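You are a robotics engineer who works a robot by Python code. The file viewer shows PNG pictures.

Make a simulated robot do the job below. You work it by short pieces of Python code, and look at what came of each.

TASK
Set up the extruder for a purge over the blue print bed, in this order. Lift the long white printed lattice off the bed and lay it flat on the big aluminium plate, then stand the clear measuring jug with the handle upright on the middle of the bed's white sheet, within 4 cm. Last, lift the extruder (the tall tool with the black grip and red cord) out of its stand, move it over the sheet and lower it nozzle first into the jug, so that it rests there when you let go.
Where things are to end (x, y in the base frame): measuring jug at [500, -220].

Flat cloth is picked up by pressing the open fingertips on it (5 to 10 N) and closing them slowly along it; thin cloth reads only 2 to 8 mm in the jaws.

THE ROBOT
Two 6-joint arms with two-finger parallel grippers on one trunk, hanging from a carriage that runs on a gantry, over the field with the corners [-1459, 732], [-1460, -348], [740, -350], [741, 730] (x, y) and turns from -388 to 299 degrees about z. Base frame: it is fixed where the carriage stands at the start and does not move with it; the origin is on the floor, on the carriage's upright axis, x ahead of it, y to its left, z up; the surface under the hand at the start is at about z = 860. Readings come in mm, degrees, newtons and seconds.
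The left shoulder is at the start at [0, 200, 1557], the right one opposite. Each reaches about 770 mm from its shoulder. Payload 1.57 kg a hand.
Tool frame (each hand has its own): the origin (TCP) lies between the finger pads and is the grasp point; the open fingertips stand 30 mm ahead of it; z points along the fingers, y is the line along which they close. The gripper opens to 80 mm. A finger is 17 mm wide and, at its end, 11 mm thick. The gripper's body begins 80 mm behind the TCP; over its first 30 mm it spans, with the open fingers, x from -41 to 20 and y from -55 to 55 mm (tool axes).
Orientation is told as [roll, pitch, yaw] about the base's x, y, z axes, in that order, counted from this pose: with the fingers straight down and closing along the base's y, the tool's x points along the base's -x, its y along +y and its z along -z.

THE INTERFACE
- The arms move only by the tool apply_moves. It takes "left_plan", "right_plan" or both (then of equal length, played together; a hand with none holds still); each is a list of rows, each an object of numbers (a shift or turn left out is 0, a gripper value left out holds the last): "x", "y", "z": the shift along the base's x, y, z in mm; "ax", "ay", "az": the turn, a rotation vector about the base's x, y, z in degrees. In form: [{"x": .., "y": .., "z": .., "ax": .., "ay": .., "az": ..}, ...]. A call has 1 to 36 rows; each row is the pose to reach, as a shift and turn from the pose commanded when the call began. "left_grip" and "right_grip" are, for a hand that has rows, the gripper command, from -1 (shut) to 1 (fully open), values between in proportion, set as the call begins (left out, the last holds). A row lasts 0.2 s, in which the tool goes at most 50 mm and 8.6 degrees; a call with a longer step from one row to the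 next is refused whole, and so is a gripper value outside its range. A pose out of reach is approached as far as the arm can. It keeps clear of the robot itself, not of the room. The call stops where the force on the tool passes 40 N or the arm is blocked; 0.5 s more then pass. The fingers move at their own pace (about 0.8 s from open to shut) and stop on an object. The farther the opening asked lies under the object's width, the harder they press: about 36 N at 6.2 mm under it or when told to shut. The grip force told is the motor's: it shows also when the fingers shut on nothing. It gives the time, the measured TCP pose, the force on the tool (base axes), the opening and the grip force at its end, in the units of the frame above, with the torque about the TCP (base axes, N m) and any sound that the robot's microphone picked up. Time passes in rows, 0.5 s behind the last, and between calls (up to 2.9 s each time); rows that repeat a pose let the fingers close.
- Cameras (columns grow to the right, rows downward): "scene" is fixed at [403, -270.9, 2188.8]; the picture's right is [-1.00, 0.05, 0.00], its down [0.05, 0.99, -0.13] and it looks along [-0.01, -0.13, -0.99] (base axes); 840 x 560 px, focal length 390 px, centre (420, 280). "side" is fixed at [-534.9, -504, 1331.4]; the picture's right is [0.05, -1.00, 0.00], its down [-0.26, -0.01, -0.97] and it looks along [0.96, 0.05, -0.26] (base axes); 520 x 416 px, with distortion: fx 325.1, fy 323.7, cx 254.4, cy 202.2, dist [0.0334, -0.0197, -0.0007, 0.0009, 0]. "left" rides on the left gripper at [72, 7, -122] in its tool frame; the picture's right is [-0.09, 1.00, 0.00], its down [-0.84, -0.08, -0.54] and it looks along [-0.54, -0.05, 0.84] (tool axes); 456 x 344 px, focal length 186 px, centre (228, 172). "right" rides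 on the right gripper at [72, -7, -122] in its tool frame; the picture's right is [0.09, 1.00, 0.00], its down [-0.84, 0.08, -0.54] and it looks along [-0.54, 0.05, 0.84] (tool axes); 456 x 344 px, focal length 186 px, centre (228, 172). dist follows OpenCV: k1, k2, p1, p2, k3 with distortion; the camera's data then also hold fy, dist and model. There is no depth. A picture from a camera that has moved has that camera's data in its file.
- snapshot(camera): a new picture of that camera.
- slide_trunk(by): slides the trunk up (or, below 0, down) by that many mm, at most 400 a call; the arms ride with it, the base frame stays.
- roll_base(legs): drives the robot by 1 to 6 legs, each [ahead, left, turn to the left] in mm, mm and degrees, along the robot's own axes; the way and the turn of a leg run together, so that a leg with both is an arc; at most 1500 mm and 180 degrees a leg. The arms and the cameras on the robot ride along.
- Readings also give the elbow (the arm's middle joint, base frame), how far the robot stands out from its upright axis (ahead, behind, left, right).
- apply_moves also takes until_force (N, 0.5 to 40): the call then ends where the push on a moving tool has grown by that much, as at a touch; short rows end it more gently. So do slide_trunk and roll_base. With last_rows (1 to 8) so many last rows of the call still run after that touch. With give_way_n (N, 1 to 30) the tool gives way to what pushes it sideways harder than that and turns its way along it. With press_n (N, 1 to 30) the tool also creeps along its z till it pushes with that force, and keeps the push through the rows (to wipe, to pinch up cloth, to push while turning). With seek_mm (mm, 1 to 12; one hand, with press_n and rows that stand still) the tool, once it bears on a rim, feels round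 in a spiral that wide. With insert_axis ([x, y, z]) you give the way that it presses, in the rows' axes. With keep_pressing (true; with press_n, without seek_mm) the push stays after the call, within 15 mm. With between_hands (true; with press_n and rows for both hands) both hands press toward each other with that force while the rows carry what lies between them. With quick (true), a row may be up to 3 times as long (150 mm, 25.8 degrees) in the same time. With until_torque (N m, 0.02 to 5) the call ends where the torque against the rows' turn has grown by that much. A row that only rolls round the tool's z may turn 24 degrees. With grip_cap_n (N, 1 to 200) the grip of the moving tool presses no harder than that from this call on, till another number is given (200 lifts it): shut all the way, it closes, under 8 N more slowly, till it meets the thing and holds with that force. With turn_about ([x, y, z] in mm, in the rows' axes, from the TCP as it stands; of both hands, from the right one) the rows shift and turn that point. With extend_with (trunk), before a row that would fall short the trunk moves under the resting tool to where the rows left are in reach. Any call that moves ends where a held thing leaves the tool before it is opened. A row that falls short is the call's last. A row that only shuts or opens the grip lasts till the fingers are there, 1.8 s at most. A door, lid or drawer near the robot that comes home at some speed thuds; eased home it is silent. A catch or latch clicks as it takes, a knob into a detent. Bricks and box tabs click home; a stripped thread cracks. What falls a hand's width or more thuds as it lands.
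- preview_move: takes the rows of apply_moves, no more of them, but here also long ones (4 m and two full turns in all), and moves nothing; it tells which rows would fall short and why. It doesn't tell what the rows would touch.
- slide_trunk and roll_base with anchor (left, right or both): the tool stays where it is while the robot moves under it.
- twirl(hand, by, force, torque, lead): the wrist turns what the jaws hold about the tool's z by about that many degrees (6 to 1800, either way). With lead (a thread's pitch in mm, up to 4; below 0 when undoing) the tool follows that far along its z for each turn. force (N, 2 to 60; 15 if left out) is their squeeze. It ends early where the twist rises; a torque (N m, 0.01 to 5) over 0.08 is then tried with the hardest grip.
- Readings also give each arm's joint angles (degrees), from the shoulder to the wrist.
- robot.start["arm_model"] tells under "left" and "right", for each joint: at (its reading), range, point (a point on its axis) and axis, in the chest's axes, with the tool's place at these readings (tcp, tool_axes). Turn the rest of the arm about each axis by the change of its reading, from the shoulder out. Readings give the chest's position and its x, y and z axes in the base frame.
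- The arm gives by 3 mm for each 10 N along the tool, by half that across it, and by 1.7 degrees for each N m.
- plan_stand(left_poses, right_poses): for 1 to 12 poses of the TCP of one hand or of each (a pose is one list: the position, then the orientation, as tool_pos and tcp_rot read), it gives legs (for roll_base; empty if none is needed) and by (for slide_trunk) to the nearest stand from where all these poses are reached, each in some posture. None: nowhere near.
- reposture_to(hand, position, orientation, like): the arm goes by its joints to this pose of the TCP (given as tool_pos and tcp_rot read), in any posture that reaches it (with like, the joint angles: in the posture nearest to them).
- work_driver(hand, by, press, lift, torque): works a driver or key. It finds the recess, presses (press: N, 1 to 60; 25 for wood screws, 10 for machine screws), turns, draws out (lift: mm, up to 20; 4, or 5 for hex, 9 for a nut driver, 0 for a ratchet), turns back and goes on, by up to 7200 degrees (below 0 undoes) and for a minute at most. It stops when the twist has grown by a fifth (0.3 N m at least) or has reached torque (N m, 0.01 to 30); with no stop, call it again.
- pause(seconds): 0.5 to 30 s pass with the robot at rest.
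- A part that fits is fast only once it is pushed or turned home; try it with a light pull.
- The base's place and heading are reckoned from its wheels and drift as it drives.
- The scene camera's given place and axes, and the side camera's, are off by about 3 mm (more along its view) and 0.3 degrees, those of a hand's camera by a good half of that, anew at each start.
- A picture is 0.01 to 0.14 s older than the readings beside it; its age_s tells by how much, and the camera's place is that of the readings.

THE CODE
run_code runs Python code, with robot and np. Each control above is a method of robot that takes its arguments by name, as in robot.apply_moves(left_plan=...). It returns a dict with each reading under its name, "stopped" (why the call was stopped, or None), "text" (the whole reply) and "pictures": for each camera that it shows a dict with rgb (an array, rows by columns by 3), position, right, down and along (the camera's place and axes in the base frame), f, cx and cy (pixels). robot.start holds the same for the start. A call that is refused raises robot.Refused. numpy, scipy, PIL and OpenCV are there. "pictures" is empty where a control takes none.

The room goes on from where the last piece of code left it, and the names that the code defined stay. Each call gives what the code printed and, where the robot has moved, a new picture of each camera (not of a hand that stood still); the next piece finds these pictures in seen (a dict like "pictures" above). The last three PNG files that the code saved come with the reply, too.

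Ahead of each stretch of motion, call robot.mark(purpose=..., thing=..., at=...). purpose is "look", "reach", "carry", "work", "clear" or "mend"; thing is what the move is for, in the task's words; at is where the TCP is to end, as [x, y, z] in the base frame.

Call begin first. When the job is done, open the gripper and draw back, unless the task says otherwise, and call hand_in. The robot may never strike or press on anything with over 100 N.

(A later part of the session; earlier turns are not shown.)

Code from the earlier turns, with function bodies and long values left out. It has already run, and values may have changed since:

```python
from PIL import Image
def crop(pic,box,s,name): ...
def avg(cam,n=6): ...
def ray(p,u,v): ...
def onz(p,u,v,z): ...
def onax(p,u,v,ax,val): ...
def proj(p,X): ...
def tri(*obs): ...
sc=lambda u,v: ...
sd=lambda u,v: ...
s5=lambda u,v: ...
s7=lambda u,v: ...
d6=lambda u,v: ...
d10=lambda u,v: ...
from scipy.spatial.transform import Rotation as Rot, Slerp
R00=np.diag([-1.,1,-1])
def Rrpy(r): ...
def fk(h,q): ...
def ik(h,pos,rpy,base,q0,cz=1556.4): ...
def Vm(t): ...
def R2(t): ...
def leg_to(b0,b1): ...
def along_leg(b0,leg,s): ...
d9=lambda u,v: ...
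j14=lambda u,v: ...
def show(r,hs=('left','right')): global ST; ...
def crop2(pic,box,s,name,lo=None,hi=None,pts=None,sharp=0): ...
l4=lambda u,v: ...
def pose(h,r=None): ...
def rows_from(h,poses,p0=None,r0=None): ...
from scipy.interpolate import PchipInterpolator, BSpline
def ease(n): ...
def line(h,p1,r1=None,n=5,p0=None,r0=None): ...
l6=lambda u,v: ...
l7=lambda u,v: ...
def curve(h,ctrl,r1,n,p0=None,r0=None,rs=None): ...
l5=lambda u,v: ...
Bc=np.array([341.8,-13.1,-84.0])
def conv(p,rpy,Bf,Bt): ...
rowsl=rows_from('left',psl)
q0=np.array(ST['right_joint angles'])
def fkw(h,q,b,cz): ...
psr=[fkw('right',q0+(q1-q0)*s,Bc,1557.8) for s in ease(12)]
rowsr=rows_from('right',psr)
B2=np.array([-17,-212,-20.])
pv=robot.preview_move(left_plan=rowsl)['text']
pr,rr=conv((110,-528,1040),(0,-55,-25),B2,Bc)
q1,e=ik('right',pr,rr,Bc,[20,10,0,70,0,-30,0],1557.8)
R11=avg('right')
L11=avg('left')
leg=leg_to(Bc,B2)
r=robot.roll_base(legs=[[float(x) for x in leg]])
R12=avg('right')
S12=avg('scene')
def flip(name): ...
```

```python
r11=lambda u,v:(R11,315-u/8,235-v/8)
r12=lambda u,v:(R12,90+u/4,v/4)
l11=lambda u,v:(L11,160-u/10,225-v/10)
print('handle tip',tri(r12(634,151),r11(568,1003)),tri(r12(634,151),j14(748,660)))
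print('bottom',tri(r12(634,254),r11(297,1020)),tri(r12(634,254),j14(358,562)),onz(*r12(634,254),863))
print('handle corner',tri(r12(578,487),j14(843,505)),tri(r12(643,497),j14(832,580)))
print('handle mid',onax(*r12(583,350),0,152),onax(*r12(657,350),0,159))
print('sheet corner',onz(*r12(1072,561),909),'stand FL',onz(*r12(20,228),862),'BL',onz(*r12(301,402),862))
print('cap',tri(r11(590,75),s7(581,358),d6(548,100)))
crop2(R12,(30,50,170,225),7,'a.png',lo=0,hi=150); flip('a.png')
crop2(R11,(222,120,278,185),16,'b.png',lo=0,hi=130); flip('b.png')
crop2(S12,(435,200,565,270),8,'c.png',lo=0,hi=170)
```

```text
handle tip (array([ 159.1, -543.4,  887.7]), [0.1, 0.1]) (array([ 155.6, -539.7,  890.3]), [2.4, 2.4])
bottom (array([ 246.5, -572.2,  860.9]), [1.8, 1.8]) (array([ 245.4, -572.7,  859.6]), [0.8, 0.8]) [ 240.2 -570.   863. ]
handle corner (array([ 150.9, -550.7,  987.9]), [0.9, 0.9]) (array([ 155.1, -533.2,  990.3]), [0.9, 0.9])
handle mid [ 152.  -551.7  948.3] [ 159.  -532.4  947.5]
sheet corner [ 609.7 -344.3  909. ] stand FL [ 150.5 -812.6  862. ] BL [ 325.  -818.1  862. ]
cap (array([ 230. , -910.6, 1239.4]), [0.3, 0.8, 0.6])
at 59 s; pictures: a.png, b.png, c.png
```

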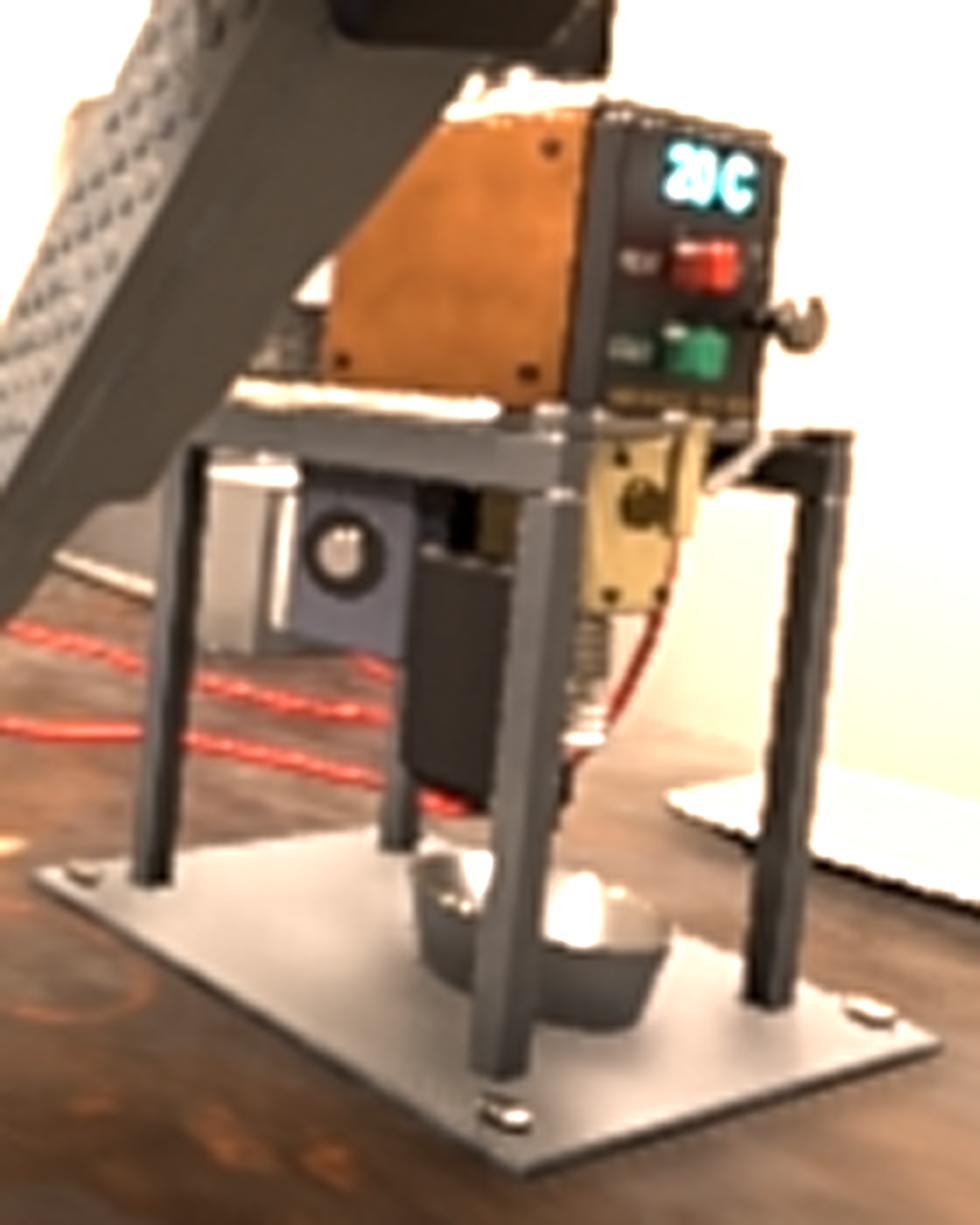

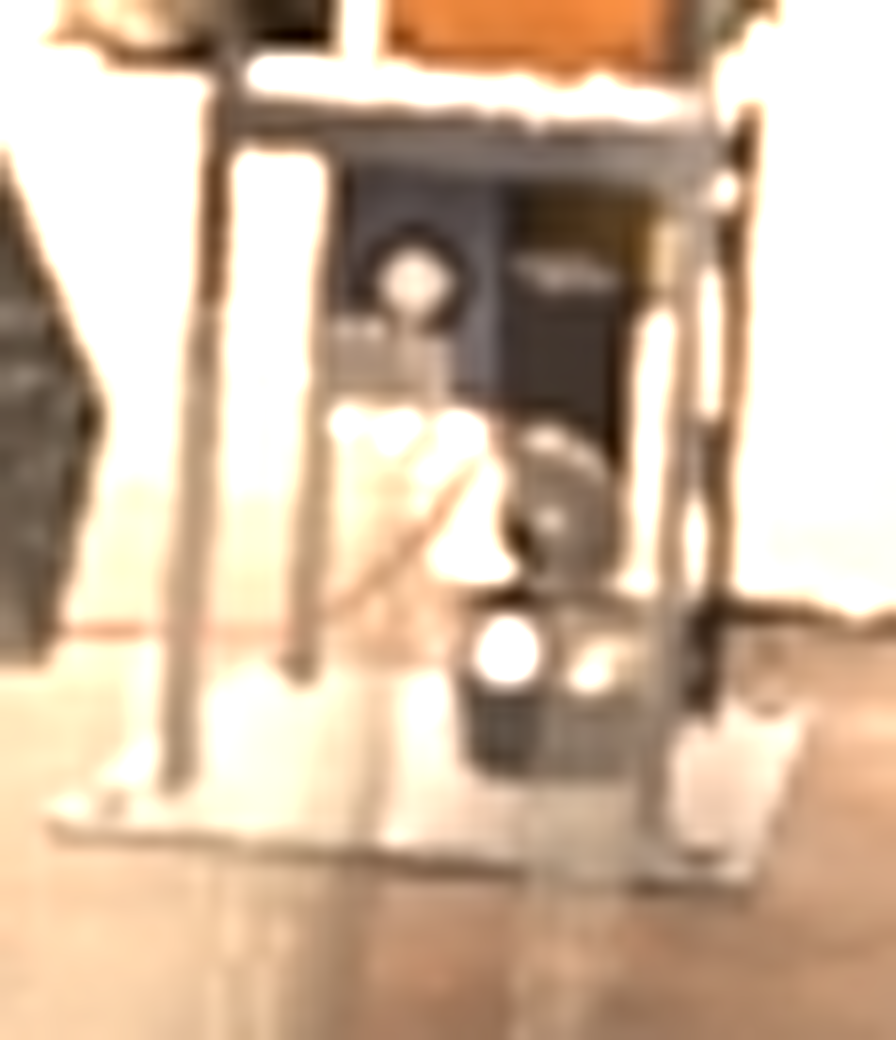

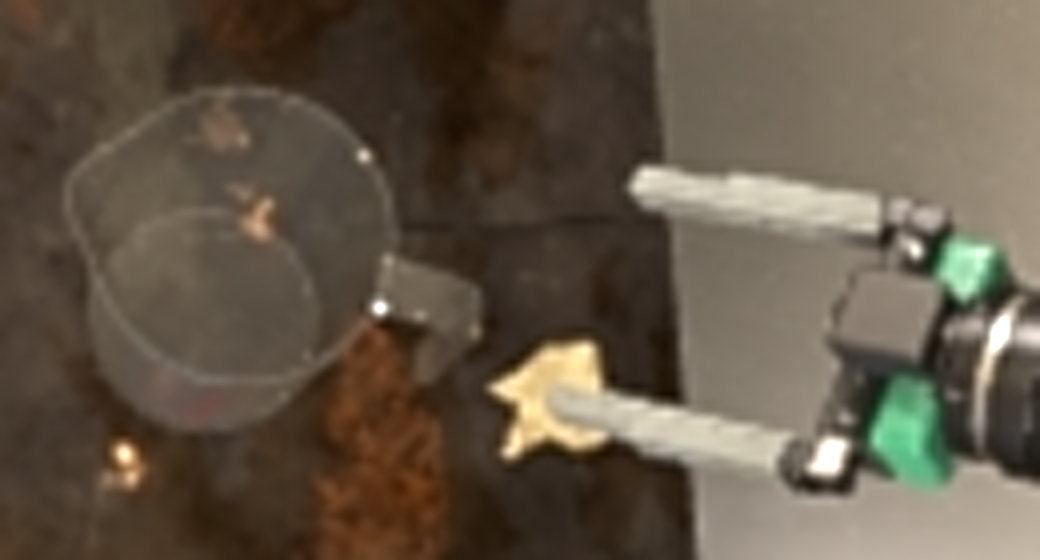

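```python
e7=lambda u,v:(R12,170-u/7,225-v/7)
e16=lambda u,v:(R11,278-u/16,185-v/16)
for n,o in [('hub',(e7(340,550),l11(503,650),e16(413,282))),('fan back bot',(e7(293,636),l11(440,715),e16(332,400),d9(213,682))),('fan front bot',(l11(565,745),d9(248,712))),
 ('duct back bot',(e7(412,770),l11(540,805),d9(312,905))),('duct front bot',(l11(648,803),d9(352,945))),('duct top back',(e7(420,552),e16(515,268))),('duct top front',(l11(642,632),e16(615,280),d9(360,695))),
 ('screw L',(e7(610,594),d9(480,716))),('screw R',(e7(661,594),d9(583,719))),('yellow RB',(e7(670,608),d9(603,738),e16(672,308))),('yellow tab',(e7(695,532),d9(637,660))),('fil',(e7(705,488),d9(655,618))),
 ('box screw',(e7(551,146),d9(397,240),l11(624,317),r11(620,297))),('box screw2',(e7(342,360),d9(265,405))),('knob',(e7(805,325),d9(740,452))),('spool hub',(s7(322,603),l11(230,435),r11(398,372))),
 ('cup',(l11(555,872),d9(442,1020),e7(545,897))),('rail bot',(e7(560,495),d9(305,636))),('tab top',(e7(560,412),d9(322,545))),('flange FR',(d9(884,538),e7(830,432)))]:
    print(n,tri(*o))
print('flange BR',onz(*s7(385,481),1041),'motor back limit',onax(*l11(425,610),0,275),onax(*e16(330,250),1,-900))
```

```text
hub (array([ 249.4, -860.8,  994. ]), [1.3, 1.5, 0.6])
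fan back bot (array([ 269.3, -867.1,  963.6]), [2.1, 4.2, 1.4, 2.0])
fan front bot (array([ 233. , -857.9,  962.2]), [7.8, 7.8])
duct back bot (array([ 226.7, -878.9,  924.3]), [5.7, 2.8, 8.2])
duct front bot (array([ 188.8, -874. ,  925.3]), [1.1, 1.1])
duct top back (array([ 224.9, -863.8,  999.4]), [0.2, 0.2])
duct top front (array([ 196. , -867.4,  995.9]), [2.8, 4.7, 3.1])
screw L (array([ 189.7, -897.2,  992.4]), [1.2, 1.2])
screw R (array([ 190.1, -923.1,  992. ]), [1.1, 1.1])
yellow RB (array([ 191.2, -929.6,  987.1]), [1.3, 1.8, 0.7])
yellow tab (array([ 187.2, -932. , 1010.8]), [1.6, 1.6])
fil (array([ 186.4, -933.8, 1023.6]), [2.3, 2.3])
box screw (array([ 198.2, -862.6, 1118.8]), [1.2, 1.6, 1.7, 2.0])
box screw2 (array([ 254. , -861.8, 1054.8]), [1.7, 1.7])
knob (array([ 168.7, -936.8, 1074.3]), [1.1, 1.1])
spool hub (array([ 322.8, -912.5, 1079.1]), [2.8, 4.0, 2.6])
cup (array([ 205.9, -909.1,  893.3]), [1.3, 0.7, 2.0])
rail bot (array([ 173.8, -842.5, 1022. ]), [2.4, 2.4])
tab top (array([ 178.2, -845.9, 1044.3]), [1.7, 1.7])
flange FR (array([ 181.4, -983.6, 1045.5]), [0.8, 0.8])
flange BR [ 285.6 -990.2 1041. ] motor back limit [ 275.  -865.8 1009.5] [ 280.4 -900.   997.9]
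at 59 s; pictures: none, as the robot has not moved
```

```python
B2=np.array([-25.5,-208.7,-21.5])
ps=line('right',(155,-542,968),(0,-45,-19),7); rows=rows_from('right',ps)
chk=rows_from('right',[((157,-542,1040),(0,-45,-19)),((260,-400,1055),(0,-45,-3)),((404,-233,1045),(0,-45,9)),((404,-233,1012),(0,-45,9))])
pv=robot.preview_move(right_plan=rows+chk)['text']; print(pv)
if 'every row' in pv:
    r=robot.apply_moves(right_plan=rows,right_grip=0.2); show(r,['right'])
    R13=avg('right',4);S13=avg('scene',4)
    crop2(R13,(110,30,350,260),5,'a.png',lo=0,hi=200)
    crop2(S13,(435,200,565,270),8,'c.png',lo=0,hi=170)
```

```text
every row is in reach
t 60.9 stopped None base [-30.8, -208.8, -21.5] chest [-25.8, -208.9, 1556.2]
right [('tool_pos', [156.1, -541.2, 968.3]), ('tcp_rot', [-0.1, -44.8, -19.1]), ('wrist_force', [-0.3, -0.4, -0.4]), ('ft_torque', [0.0, 0.01, 0.0]), ('gripper_width', 48.0), ('finger_force', 0.1), ('joint angles', [20.4, -17.1, 0.0, 81.7, 37.2, -27.0, -50.9])]
  > right joints allow a turn about the tool's z of: [220.0, -120.0]
at 61 s; pictures: scene, right, side, a.png, c.png
```

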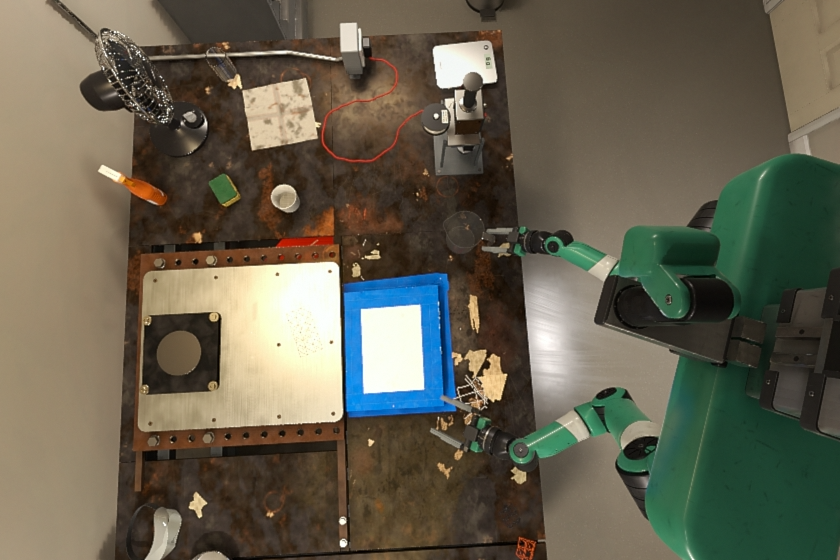

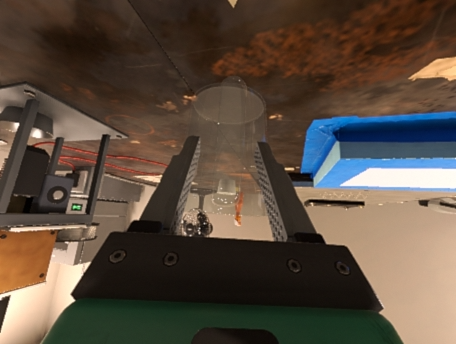

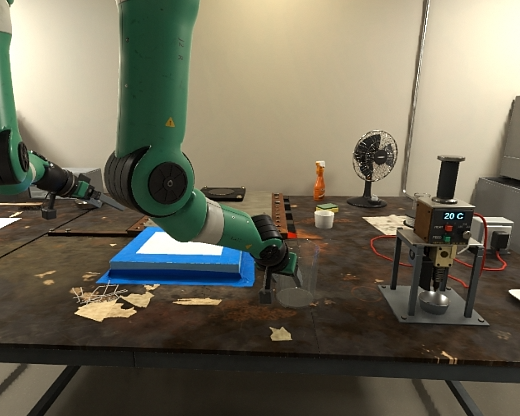

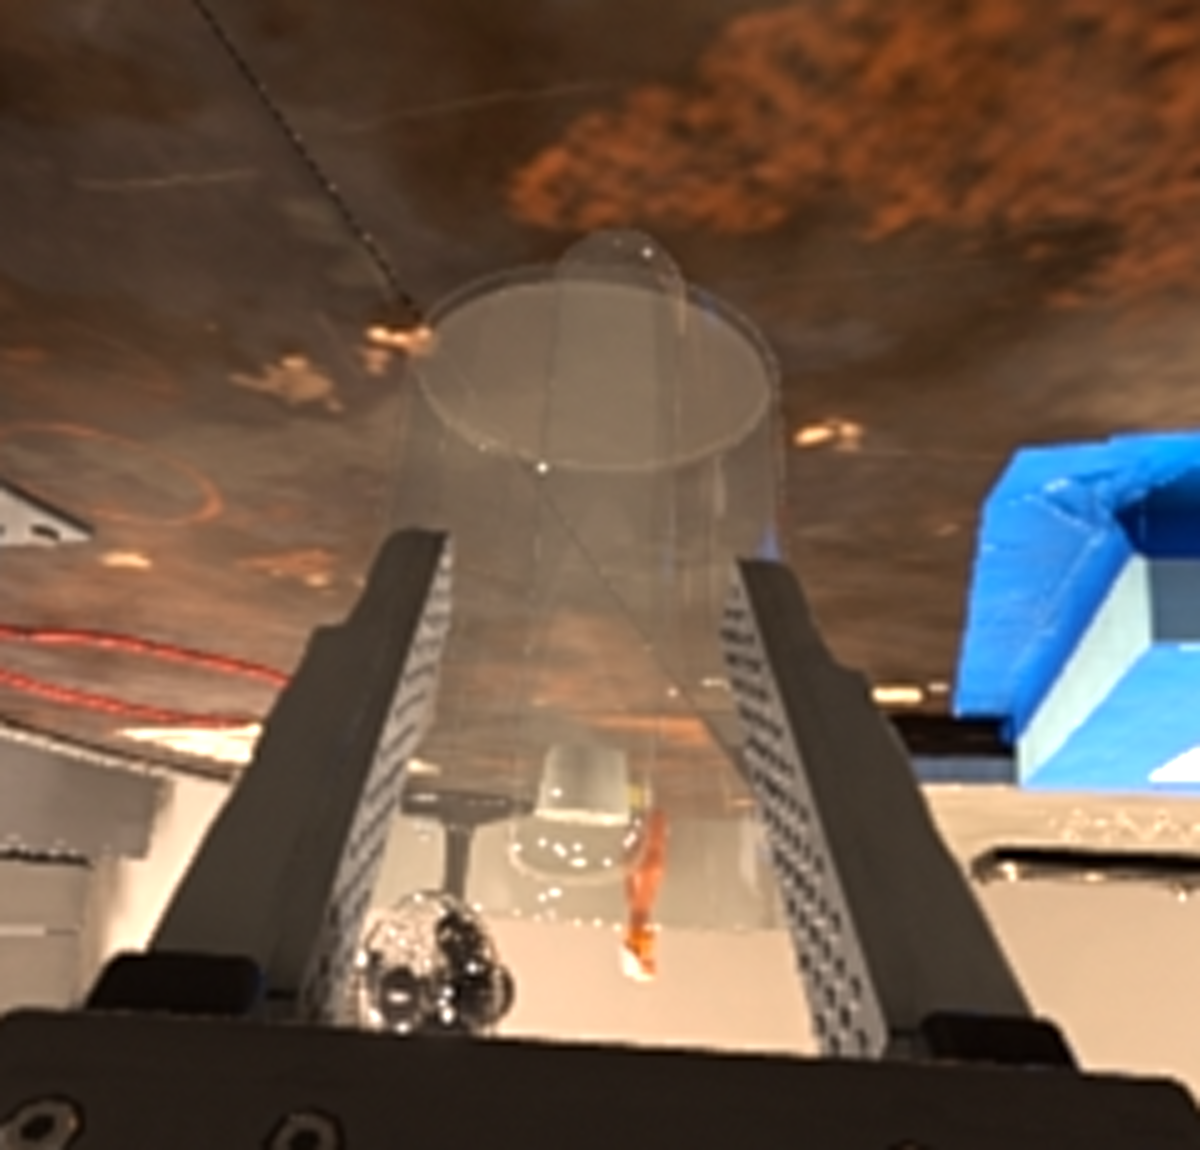

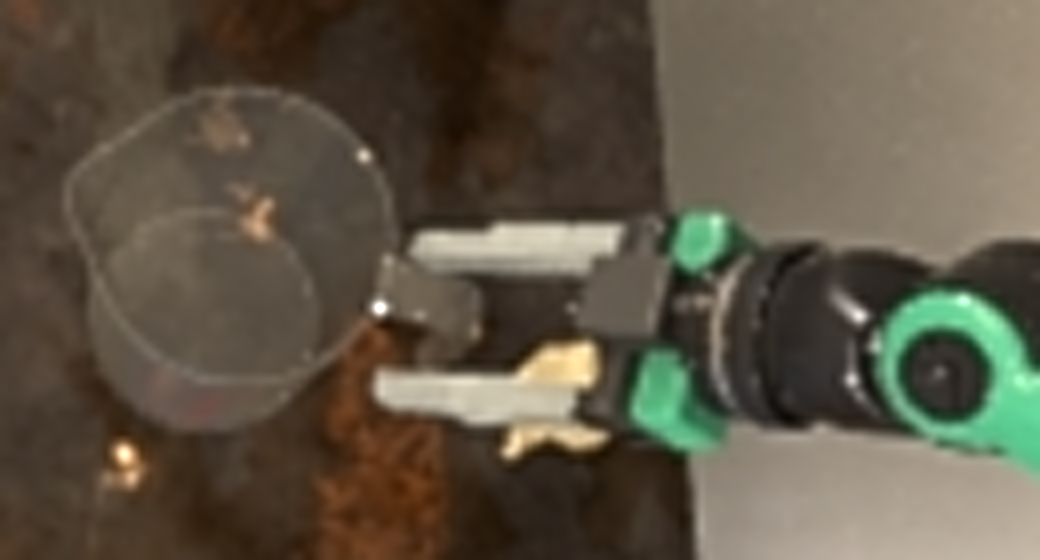

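```python
r=robot.apply_moves(right_plan=[dict(z=0)],right_grip=-1,grip_cap_n=30); show(r,['right'])
if 12<r['right_gripper_width']<26:
    robot.mark(purpose='carry',thing='clear measuring jug',at=[404,-233,1018])
    r=robot.apply_moves(right_plan=rows_from('right',line('right',(160,-535,1045),(0,-45,-18),6))); show(r,['right'])
R14=avg('right',4);S14=avg('scene',4)
crop2(R14,(110,30,350,260),5,'a.png',lo=0,hi=200)
```

```text
t 62.4 stopped None base [-30.8, -208.8, -21.5] chest [-25.8, -208.9, 1556.2]
right [('tool_pos', [156.2, -541.4, 968.3]), ('tcp_rot', [-0.1, -44.8, -19.1]), ('wrist_force', [-0.1, 0.4, 0.0]), ('ft_torque', [0.01, 0.01, 0.02]), ('gripper_width', 21.5), ('finger_force', 28.9), ('joint angles', [20.4, -17.1, 0.0, 81.7, 37.2, -27.0, -50.7])]
  > right joints allow a turn about the tool's z of: [220.0, -120.0]
t 64.2 stopped None base [-30.8, -208.8, -21.5] chest [-25.8, -208.9, 1556.2]
right [('tool_pos', [158.8, -537.8, 1045.4]), ('tcp_rot', [0.3, -44.8, -18.0]), ('wrist_force', [-0.2, 0.6, -1.5]), ('ft_torque', [0.09, 0.08, -0.02]), ('gripper_width', 21.5), ('finger_force', 28.7), ('joint angles', [19.8, -22.9, 0.0, 106.4, 24.2, -43.9, -35.1])]
  > right joints allow a turn about the tool's z of: [200.0, -130.0]
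at 64 s; pictures: scene, right, side, a.png
```

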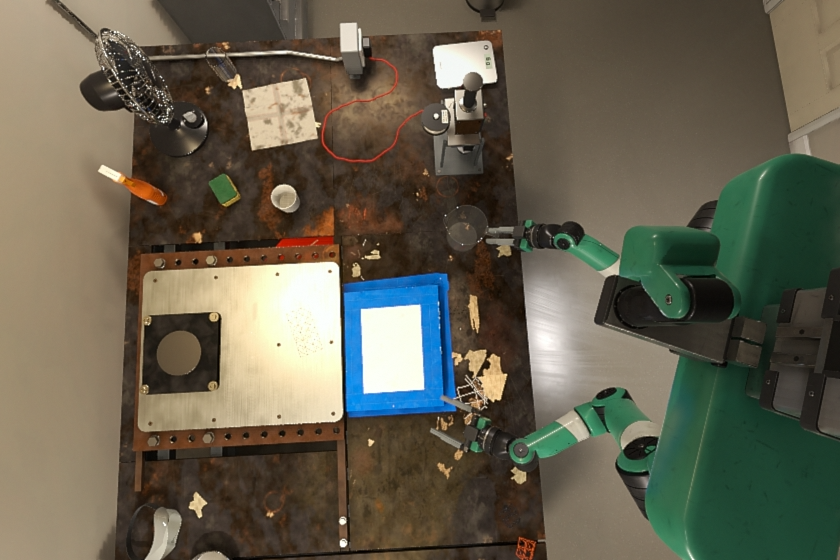

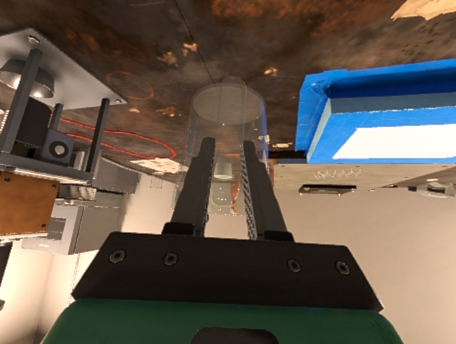

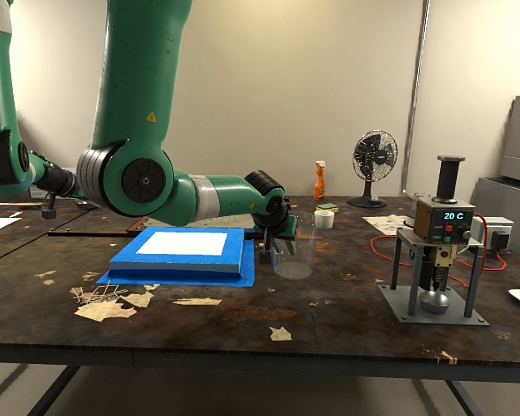

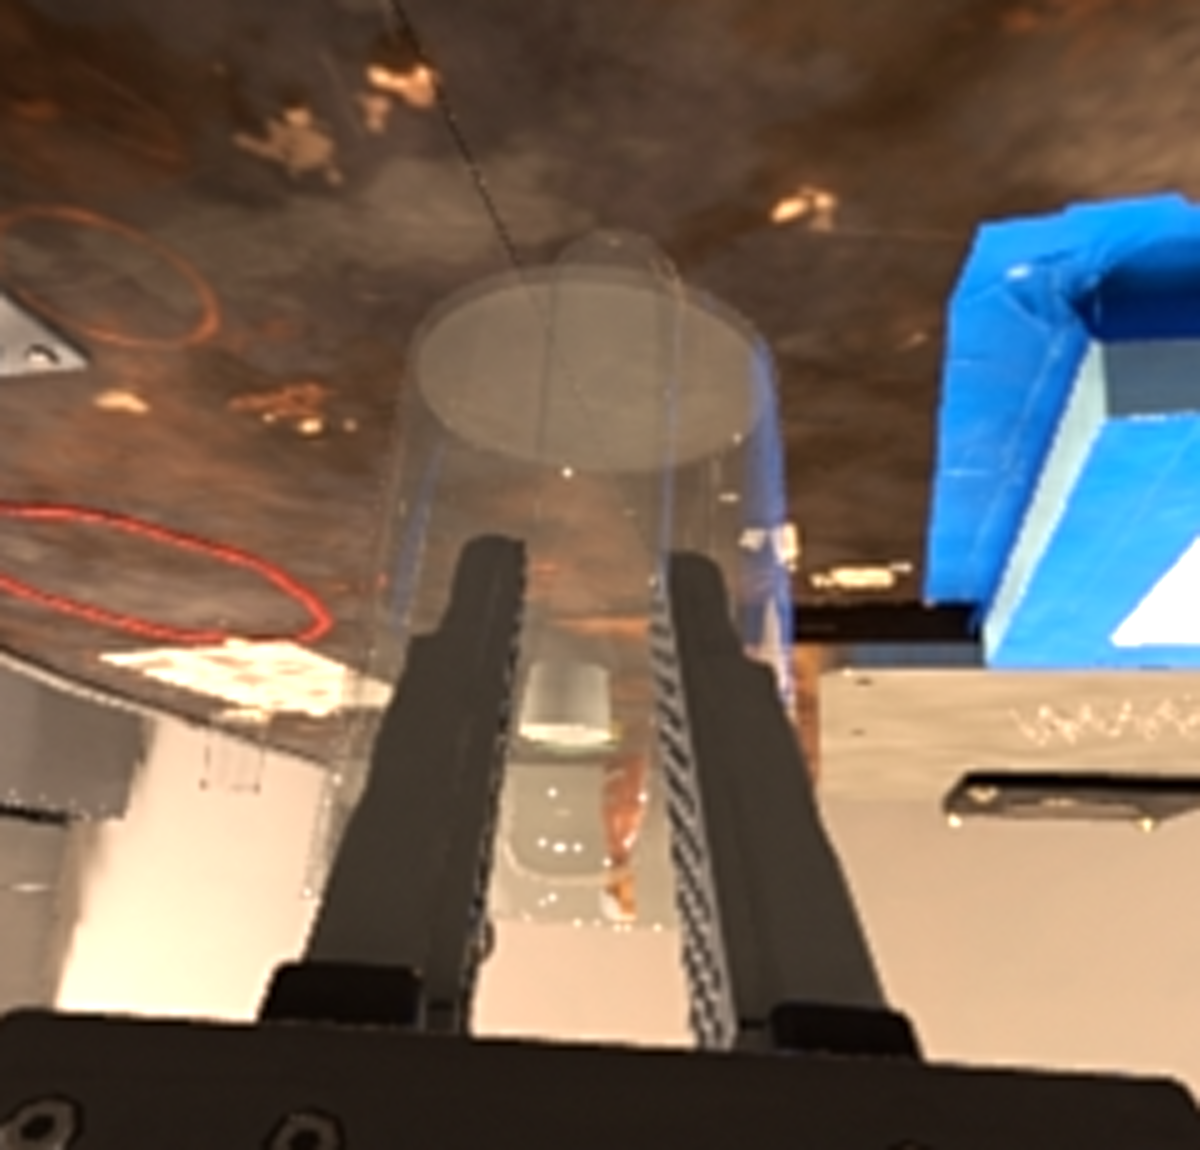

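```python
ps=curve('right',[(240,-430,1068),(398,-240,1060),(403.5,-234,1028)],(0,-45,8),15); rows=rows_from('right',ps)
pv=robot.preview_move(right_plan=rows)['text']; print(pv)
if 'every row' in pv:
    r=robot.apply_moves(right_plan=rows); show(r,['right'])
    if not r['stopped']:
        r=robot.apply_moves(right_plan=[dict(z=-z) for z in (3.5,6.5,8.5,10,11.5,13,14.5,16)],until_force=2.5); show(r,['right'])
R14=avg('right',4);S14=avg('scene',4);L14=avg('left',4)
crop2(R14,(110,30,350,260),5,'a.png')
crop2(S14,(345,295,455,405),9,'b.png')
crop2(L14,(50,0,290,200),5,'c.png');flip('c.png')
```

```text
every row is in reach
t 67.8 stopped None base [-30.8, -208.8, -21.5] chest [-25.8, -208.9, 1556.2]
right [('tool_pos', [400.5, -232.3, 1028.6]), ('tcp_rot', [-0.3, -45.1, 8.2]), ('wrist_force', [0.1, 0.7, -0.7]), ('ft_torque', [-0.04, 0.09, 0.01]), ('gripper_width', 21.5), ('finger_force', 28.7), ('joint angles', [-44.1, 25.6, 0.0, 44.3, -22.9, -27.5, 30.7])]
  > right joints allow a turn about the tool's z of: [140.0, -200.0]
t 69.5 stopped stopped in row 6 (right hand): the force on the tool changed by as much as was asked; the commanded pose now lies on the row's line, as far along as the tool got base [-30.8, -208.8, -21.5] chest [-25.8, -208.9, 1556.2]
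right [('tool_pos', [404.4, -230.1, 1017.3]), ('tcp_rot', [-0.3, -45.3, 8.2]), ('wrist_force', [-1.0, -0.5, 0.3]), ('ft_torque', [0.02, 0.06, -0.03]), ('gripper_width', 21.5), ('finger_force', 28.7), ('joint angles', [-44.1, 28.4, 0.0, 36.4, -27.7, -22.7, 36.0])]
  > right joints allow a turn about the tool's z of: [130.0, -210.0]
  > stopped in row 6 (right hand): the force on the tool changed by as much as was asked; the commanded pose now lies on the row's line, as far along as the tool got
at 70 s; pictures: scene, right, side, a.png, b.png, c.png
```

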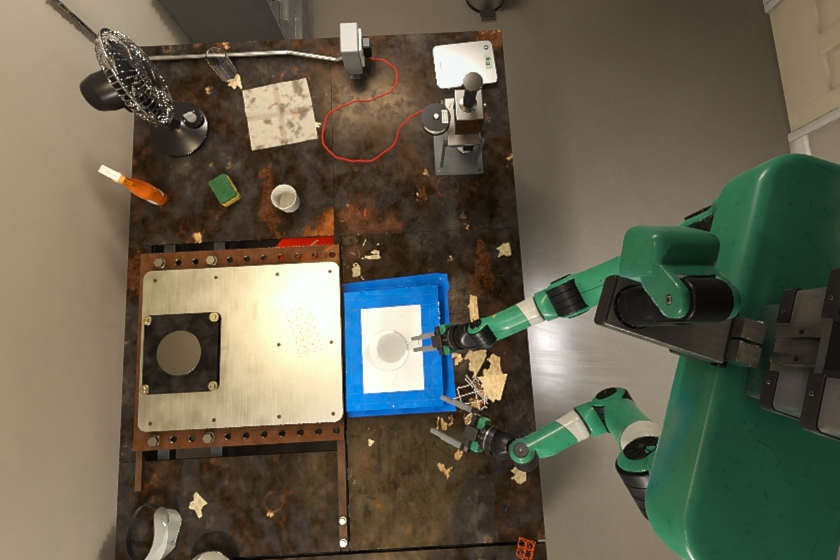

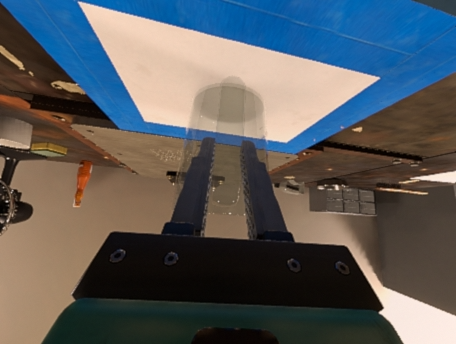

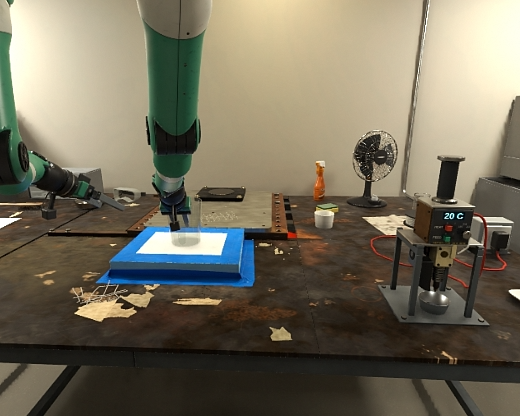

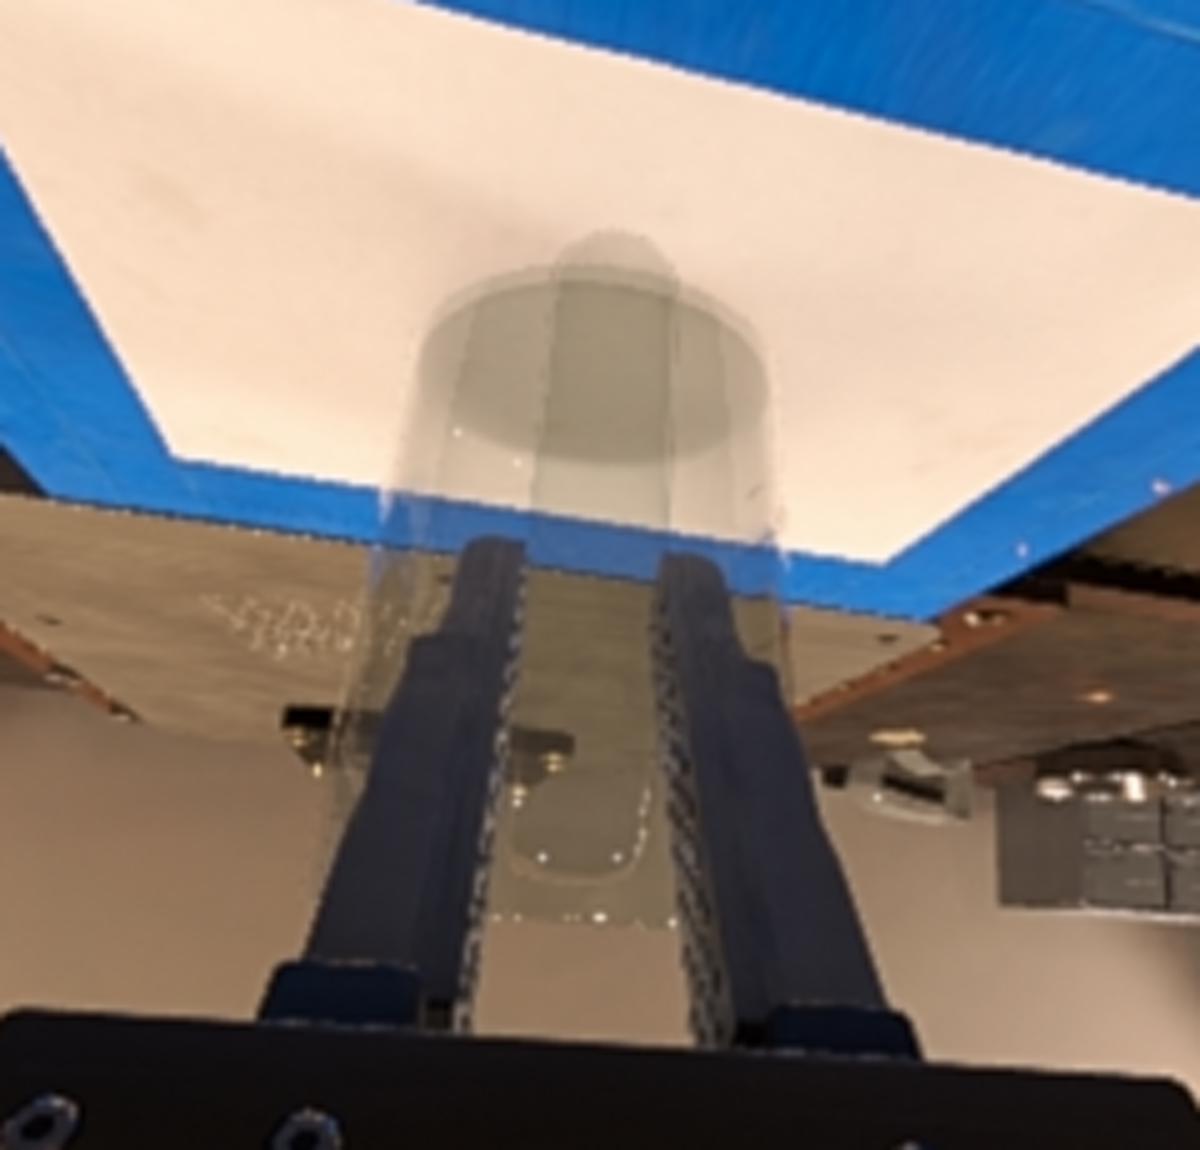

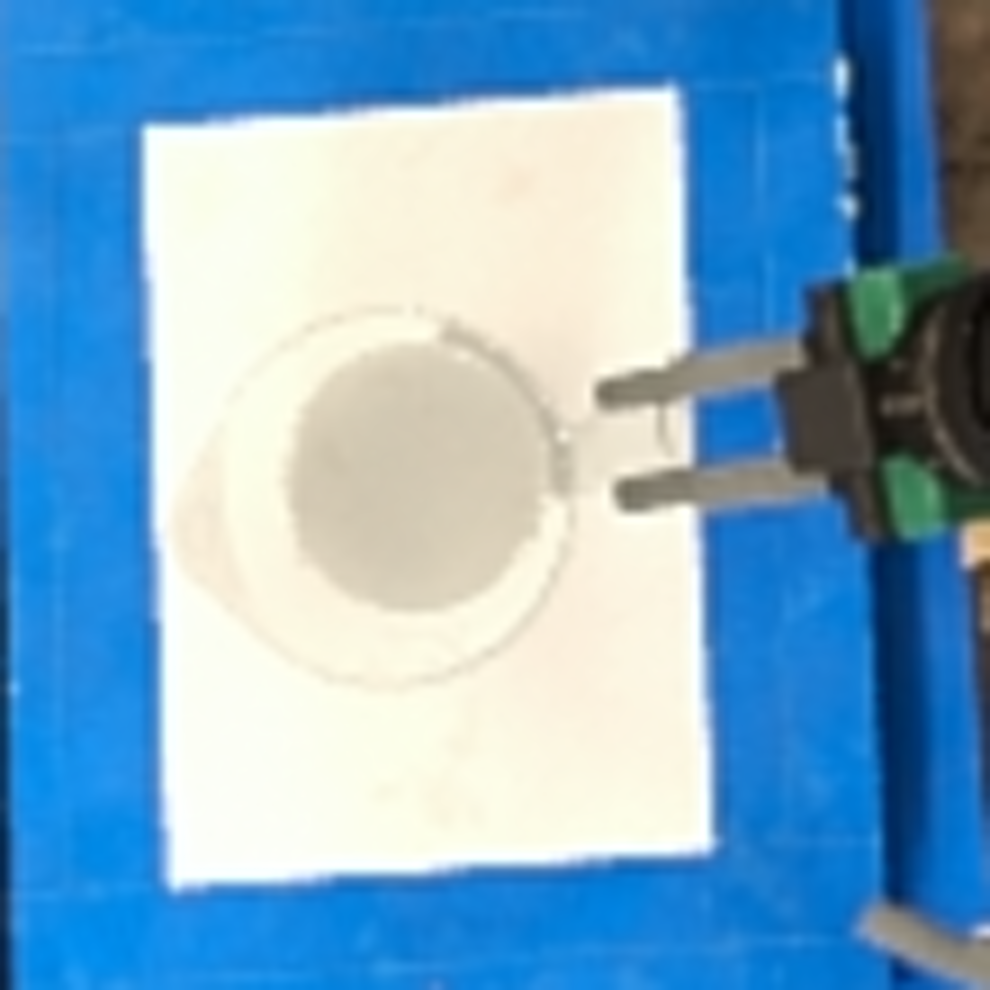

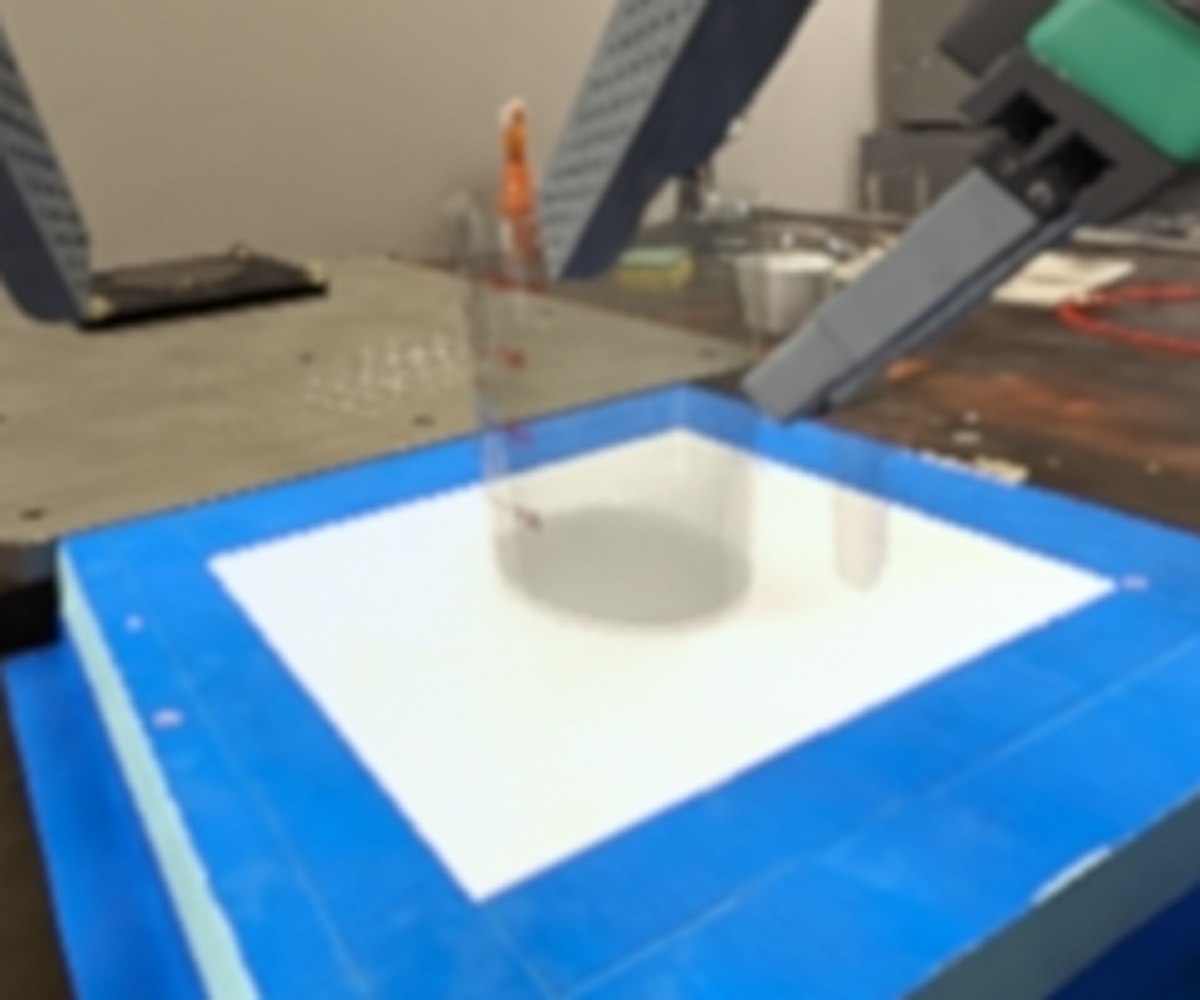

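```python
print('jug',onz(S14,345+417/9,295+477/9,912),onz(S14,345+387/9,295+498/9,1052))
Sh=np.array([-25.8,-208.9])+R2(-21.5)@[0,-199.6]; print(Sh)
def cyl(p): d=np.array(p[:2])-Sh; return np.array([np.linalg.norm(d),np.degrees(np.arctan2(d[1],d[0])),p[2]])
def uncyl(c): return np.r_[Sh+R2(c[1])@[c[0],0],c[2]]
def cylpath(ctrl,n):
    # control points: R, theta, z, pitch, yaw offset
    Pc=np.array(ctrl,float); k=min(2,len(Pc)-1)
    sp=BSpline(np.r_[[0]*k,np.linspace(0,1,len(Pc)-k+1),[1]*k],Pc,k)
    u=np.linspace(0,1,600); X=np.array([uncyl(c) for c in sp(u)]); L=np.r_[0,np.cumsum(np.linalg.norm(np.diff(X,axis=0),axis=1))]
    return [(uncyl(c),Rrpy((0,c[3],c[1]+c[4]))) for c in sp(np.interp(ease(n)*L[-1],L,u))]
E=np.array([230,-910.4,1217]); ce=cyl(E); c0=cyl(ST['right_tool_pos']); print(c0,ce)
off=ST['right_tcp_rot'][2]-c0[1]
c1=cyl(np.array(ST['right_tool_pos'])+np.r_[R2(8)@[-65,0],55])
ps=cylpath([np.r_[c0,-45.3,off],np.r_[c1,-47,off],[455,-10,1150,-66,0],[460,ce[1],1215,-90,0],[ce[0]-85,ce[1],1217,-90,0]],26)
q=ST['right_joint angles']
for p,R in ps[::2]: q,e=ik('right',p,R.as_euler('xyz',degrees=True),B2,q); print(p,q,e)
rows=rows_from('right',ps)
print(max(np.linalg.norm(ps[i+1][0]-ps[i][0]) for i in range(len(ps)-1)),max(np.degrees((ps[i+1][1]*ps[i][1].inv()).magnitude()) for i in range(len(ps)-1)))
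chk=rows_from('right',[(E,(0,-90,ce[1])),(E+[0,0,80],(0,-90,ce[1])),(E+[0,0,170],(0,-90,ce[1])),(uncyl([660,-46,1390]),(0,-90,-46)),(uncyl([650,-15,1390]),(0,-90,-15)),(uncyl([638,16,1390]),(0,-90,16)),(uncyl([638,16,1310]),(0,-90,16)),(uncyl([638,16,1225]),(0,-90,16))])
print(robot.preview_move(right_plan=rows+chk)['text'])
```

```text
jug [ 498.5 -218.2  912. ] [ 497.9 -217.9 1052. ]
[ -99.  -394.6]
[ 529.6   18.1 1017.3] [ 611.8  -57.5 1217. ]
[ 402.1 -230.4 1019.3] [-43.9  27.2   0.   39.2 -25.3 -24.   33.4] 0.0
[ 385.8 -236.  1035.1] [-44.1  19.2   0.   56.5 -19.5 -32.1  26.7] 0.0
[ 366.  -260.5 1063.6] [-42.2  10.2   0.   75.4 -16.1 -39.1  21.7] 0.0
[ 358.8 -310.2 1093.3] [-36.2   3.6   0.   88.1 -13.7 -40.3  17.3] 0.0
[ 360.2 -376.4 1117.5] [-26.7  -0.2   0.   94.2 -10.1 -36.6  11.9] 0.0
[ 355.  -451.6 1138.6] [-15.9  -2.8   0.   97.5  -6.1 -31.1   6.8] 0.0
[ 337.3 -529.7 1157.2] [ -4.8  -4.6   0.   99.   -2.7 -25.1   2.9] 0.0
[ 307.  -604.4 1173.4] [  5.8  -5.7   0.   99.2  -0.3 -18.8   0.3] 0.0
[ 267.  -670.3 1187. ] [ 15.6  -6.2   0.   98.4   0.4 -12.6  -0.4] 0.0
[ 226.1 -726.4 1198.9] [24.2 -5.4  0.  96.4  0.8 -7.  -0.8] 0.0
[ 193.1 -774.  1208.6] [31.  -2.7  0.  92.7  2.1 -2.5 -2.1] 0.0
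[ 178.3 -813.5 1214.9] [35.1  1.8  0.  87.1 -8.6  0.6  8.6] 0.0
[ 182.7 -836.1 1216.9] [36.   6.   0.  82.  -2.3  2.   2.3] 0.0
41.37175056017255 5.488707199115032
every row is in reach
at 70 s; pictures: scene, side
```

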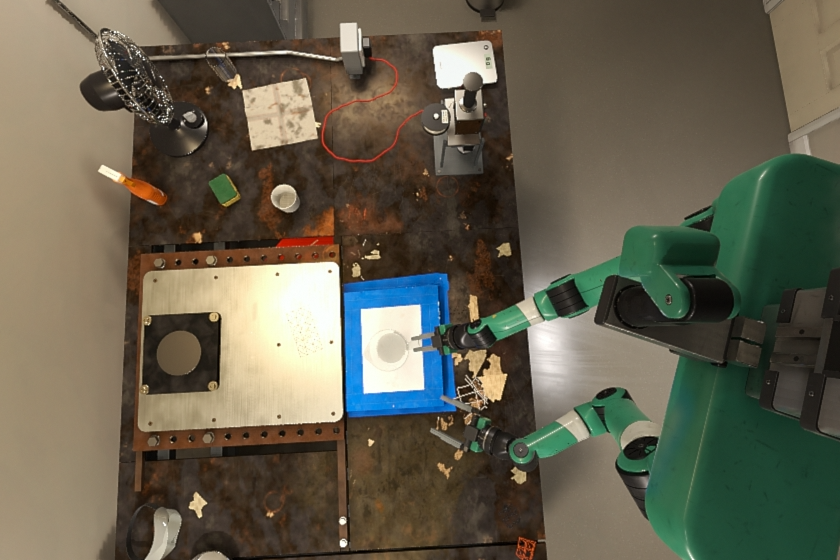

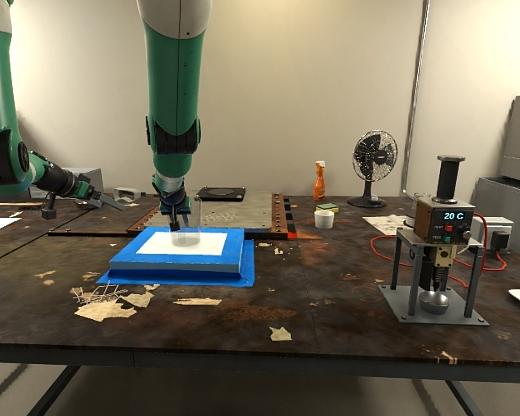

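```python
robot.mark(purpose='clear',thing='clear measuring jug',at=[360,-260,1065])
r=robot.apply_moves(right_plan=[dict(z=0)],right_grip=0.0,grip_cap_n=200); show(r,['right'])
robot.mark(purpose='reach',thing='extruder',at=[230,-910,1217])
r=robot.apply_moves(right_plan=rows,right_grip=1); show(r,['right'])
R15=avg('right',4);S15=avg('scene',6);L15=avg('left',6);D15=avg('side',6)
crop2(R15,(130,0,330,250),5,'a.png'); flip('a.png')
crop2(D15,(380,130,500,230),9,'b.png')
crop2(S15,(420,50,540,170),8,'c.png')
```

```text
t 70.1 stopped None base [-30.8, -208.8, -21.5] chest [-25.8, -208.9, 1556.2]
right [('tool_pos', [404.4, -230.1, 1017.3]), ('tcp_rot', [-0.3, -45.3, 8.2]), ('wrist_force', [0.3, 0.7, 0.8]), ('ft_torque', [0.01, 0.02, 0.02]), ('gripper_width', 39.8), ('finger_force', 0.1), ('joint angles', [-44.1, 28.4, 0.0, 36.3, -27.7, -22.7, 36.0])]
  > right joints allow a turn about the tool's z of: [130.0, -210.0]
t 75.7 stopped None base [-30.8, -208.8, -21.5] chest [-25.8, -208.9, 1556.2]
right [('tool_pos', [184.7, -839.4, 1218.9]), ('tcp_rot', [3.0, -89.9, -60.7]), ('wrist_force', [0.1, 0.3, -0.7]), ('ft_torque', [-0.02, 0.01, -0.02]), ('gripper_width', 79.8), ('finger_force', 0.0), ('joint angles', [35.9, 6.6, 0.0, 81.6, 1.3, 1.7, -1.2])]
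  > right joints allow a turn about the tool's z of: [200.0, -210.0]
at 76 s; pictures: scene, right, side, a.png, b.png, c.png
```

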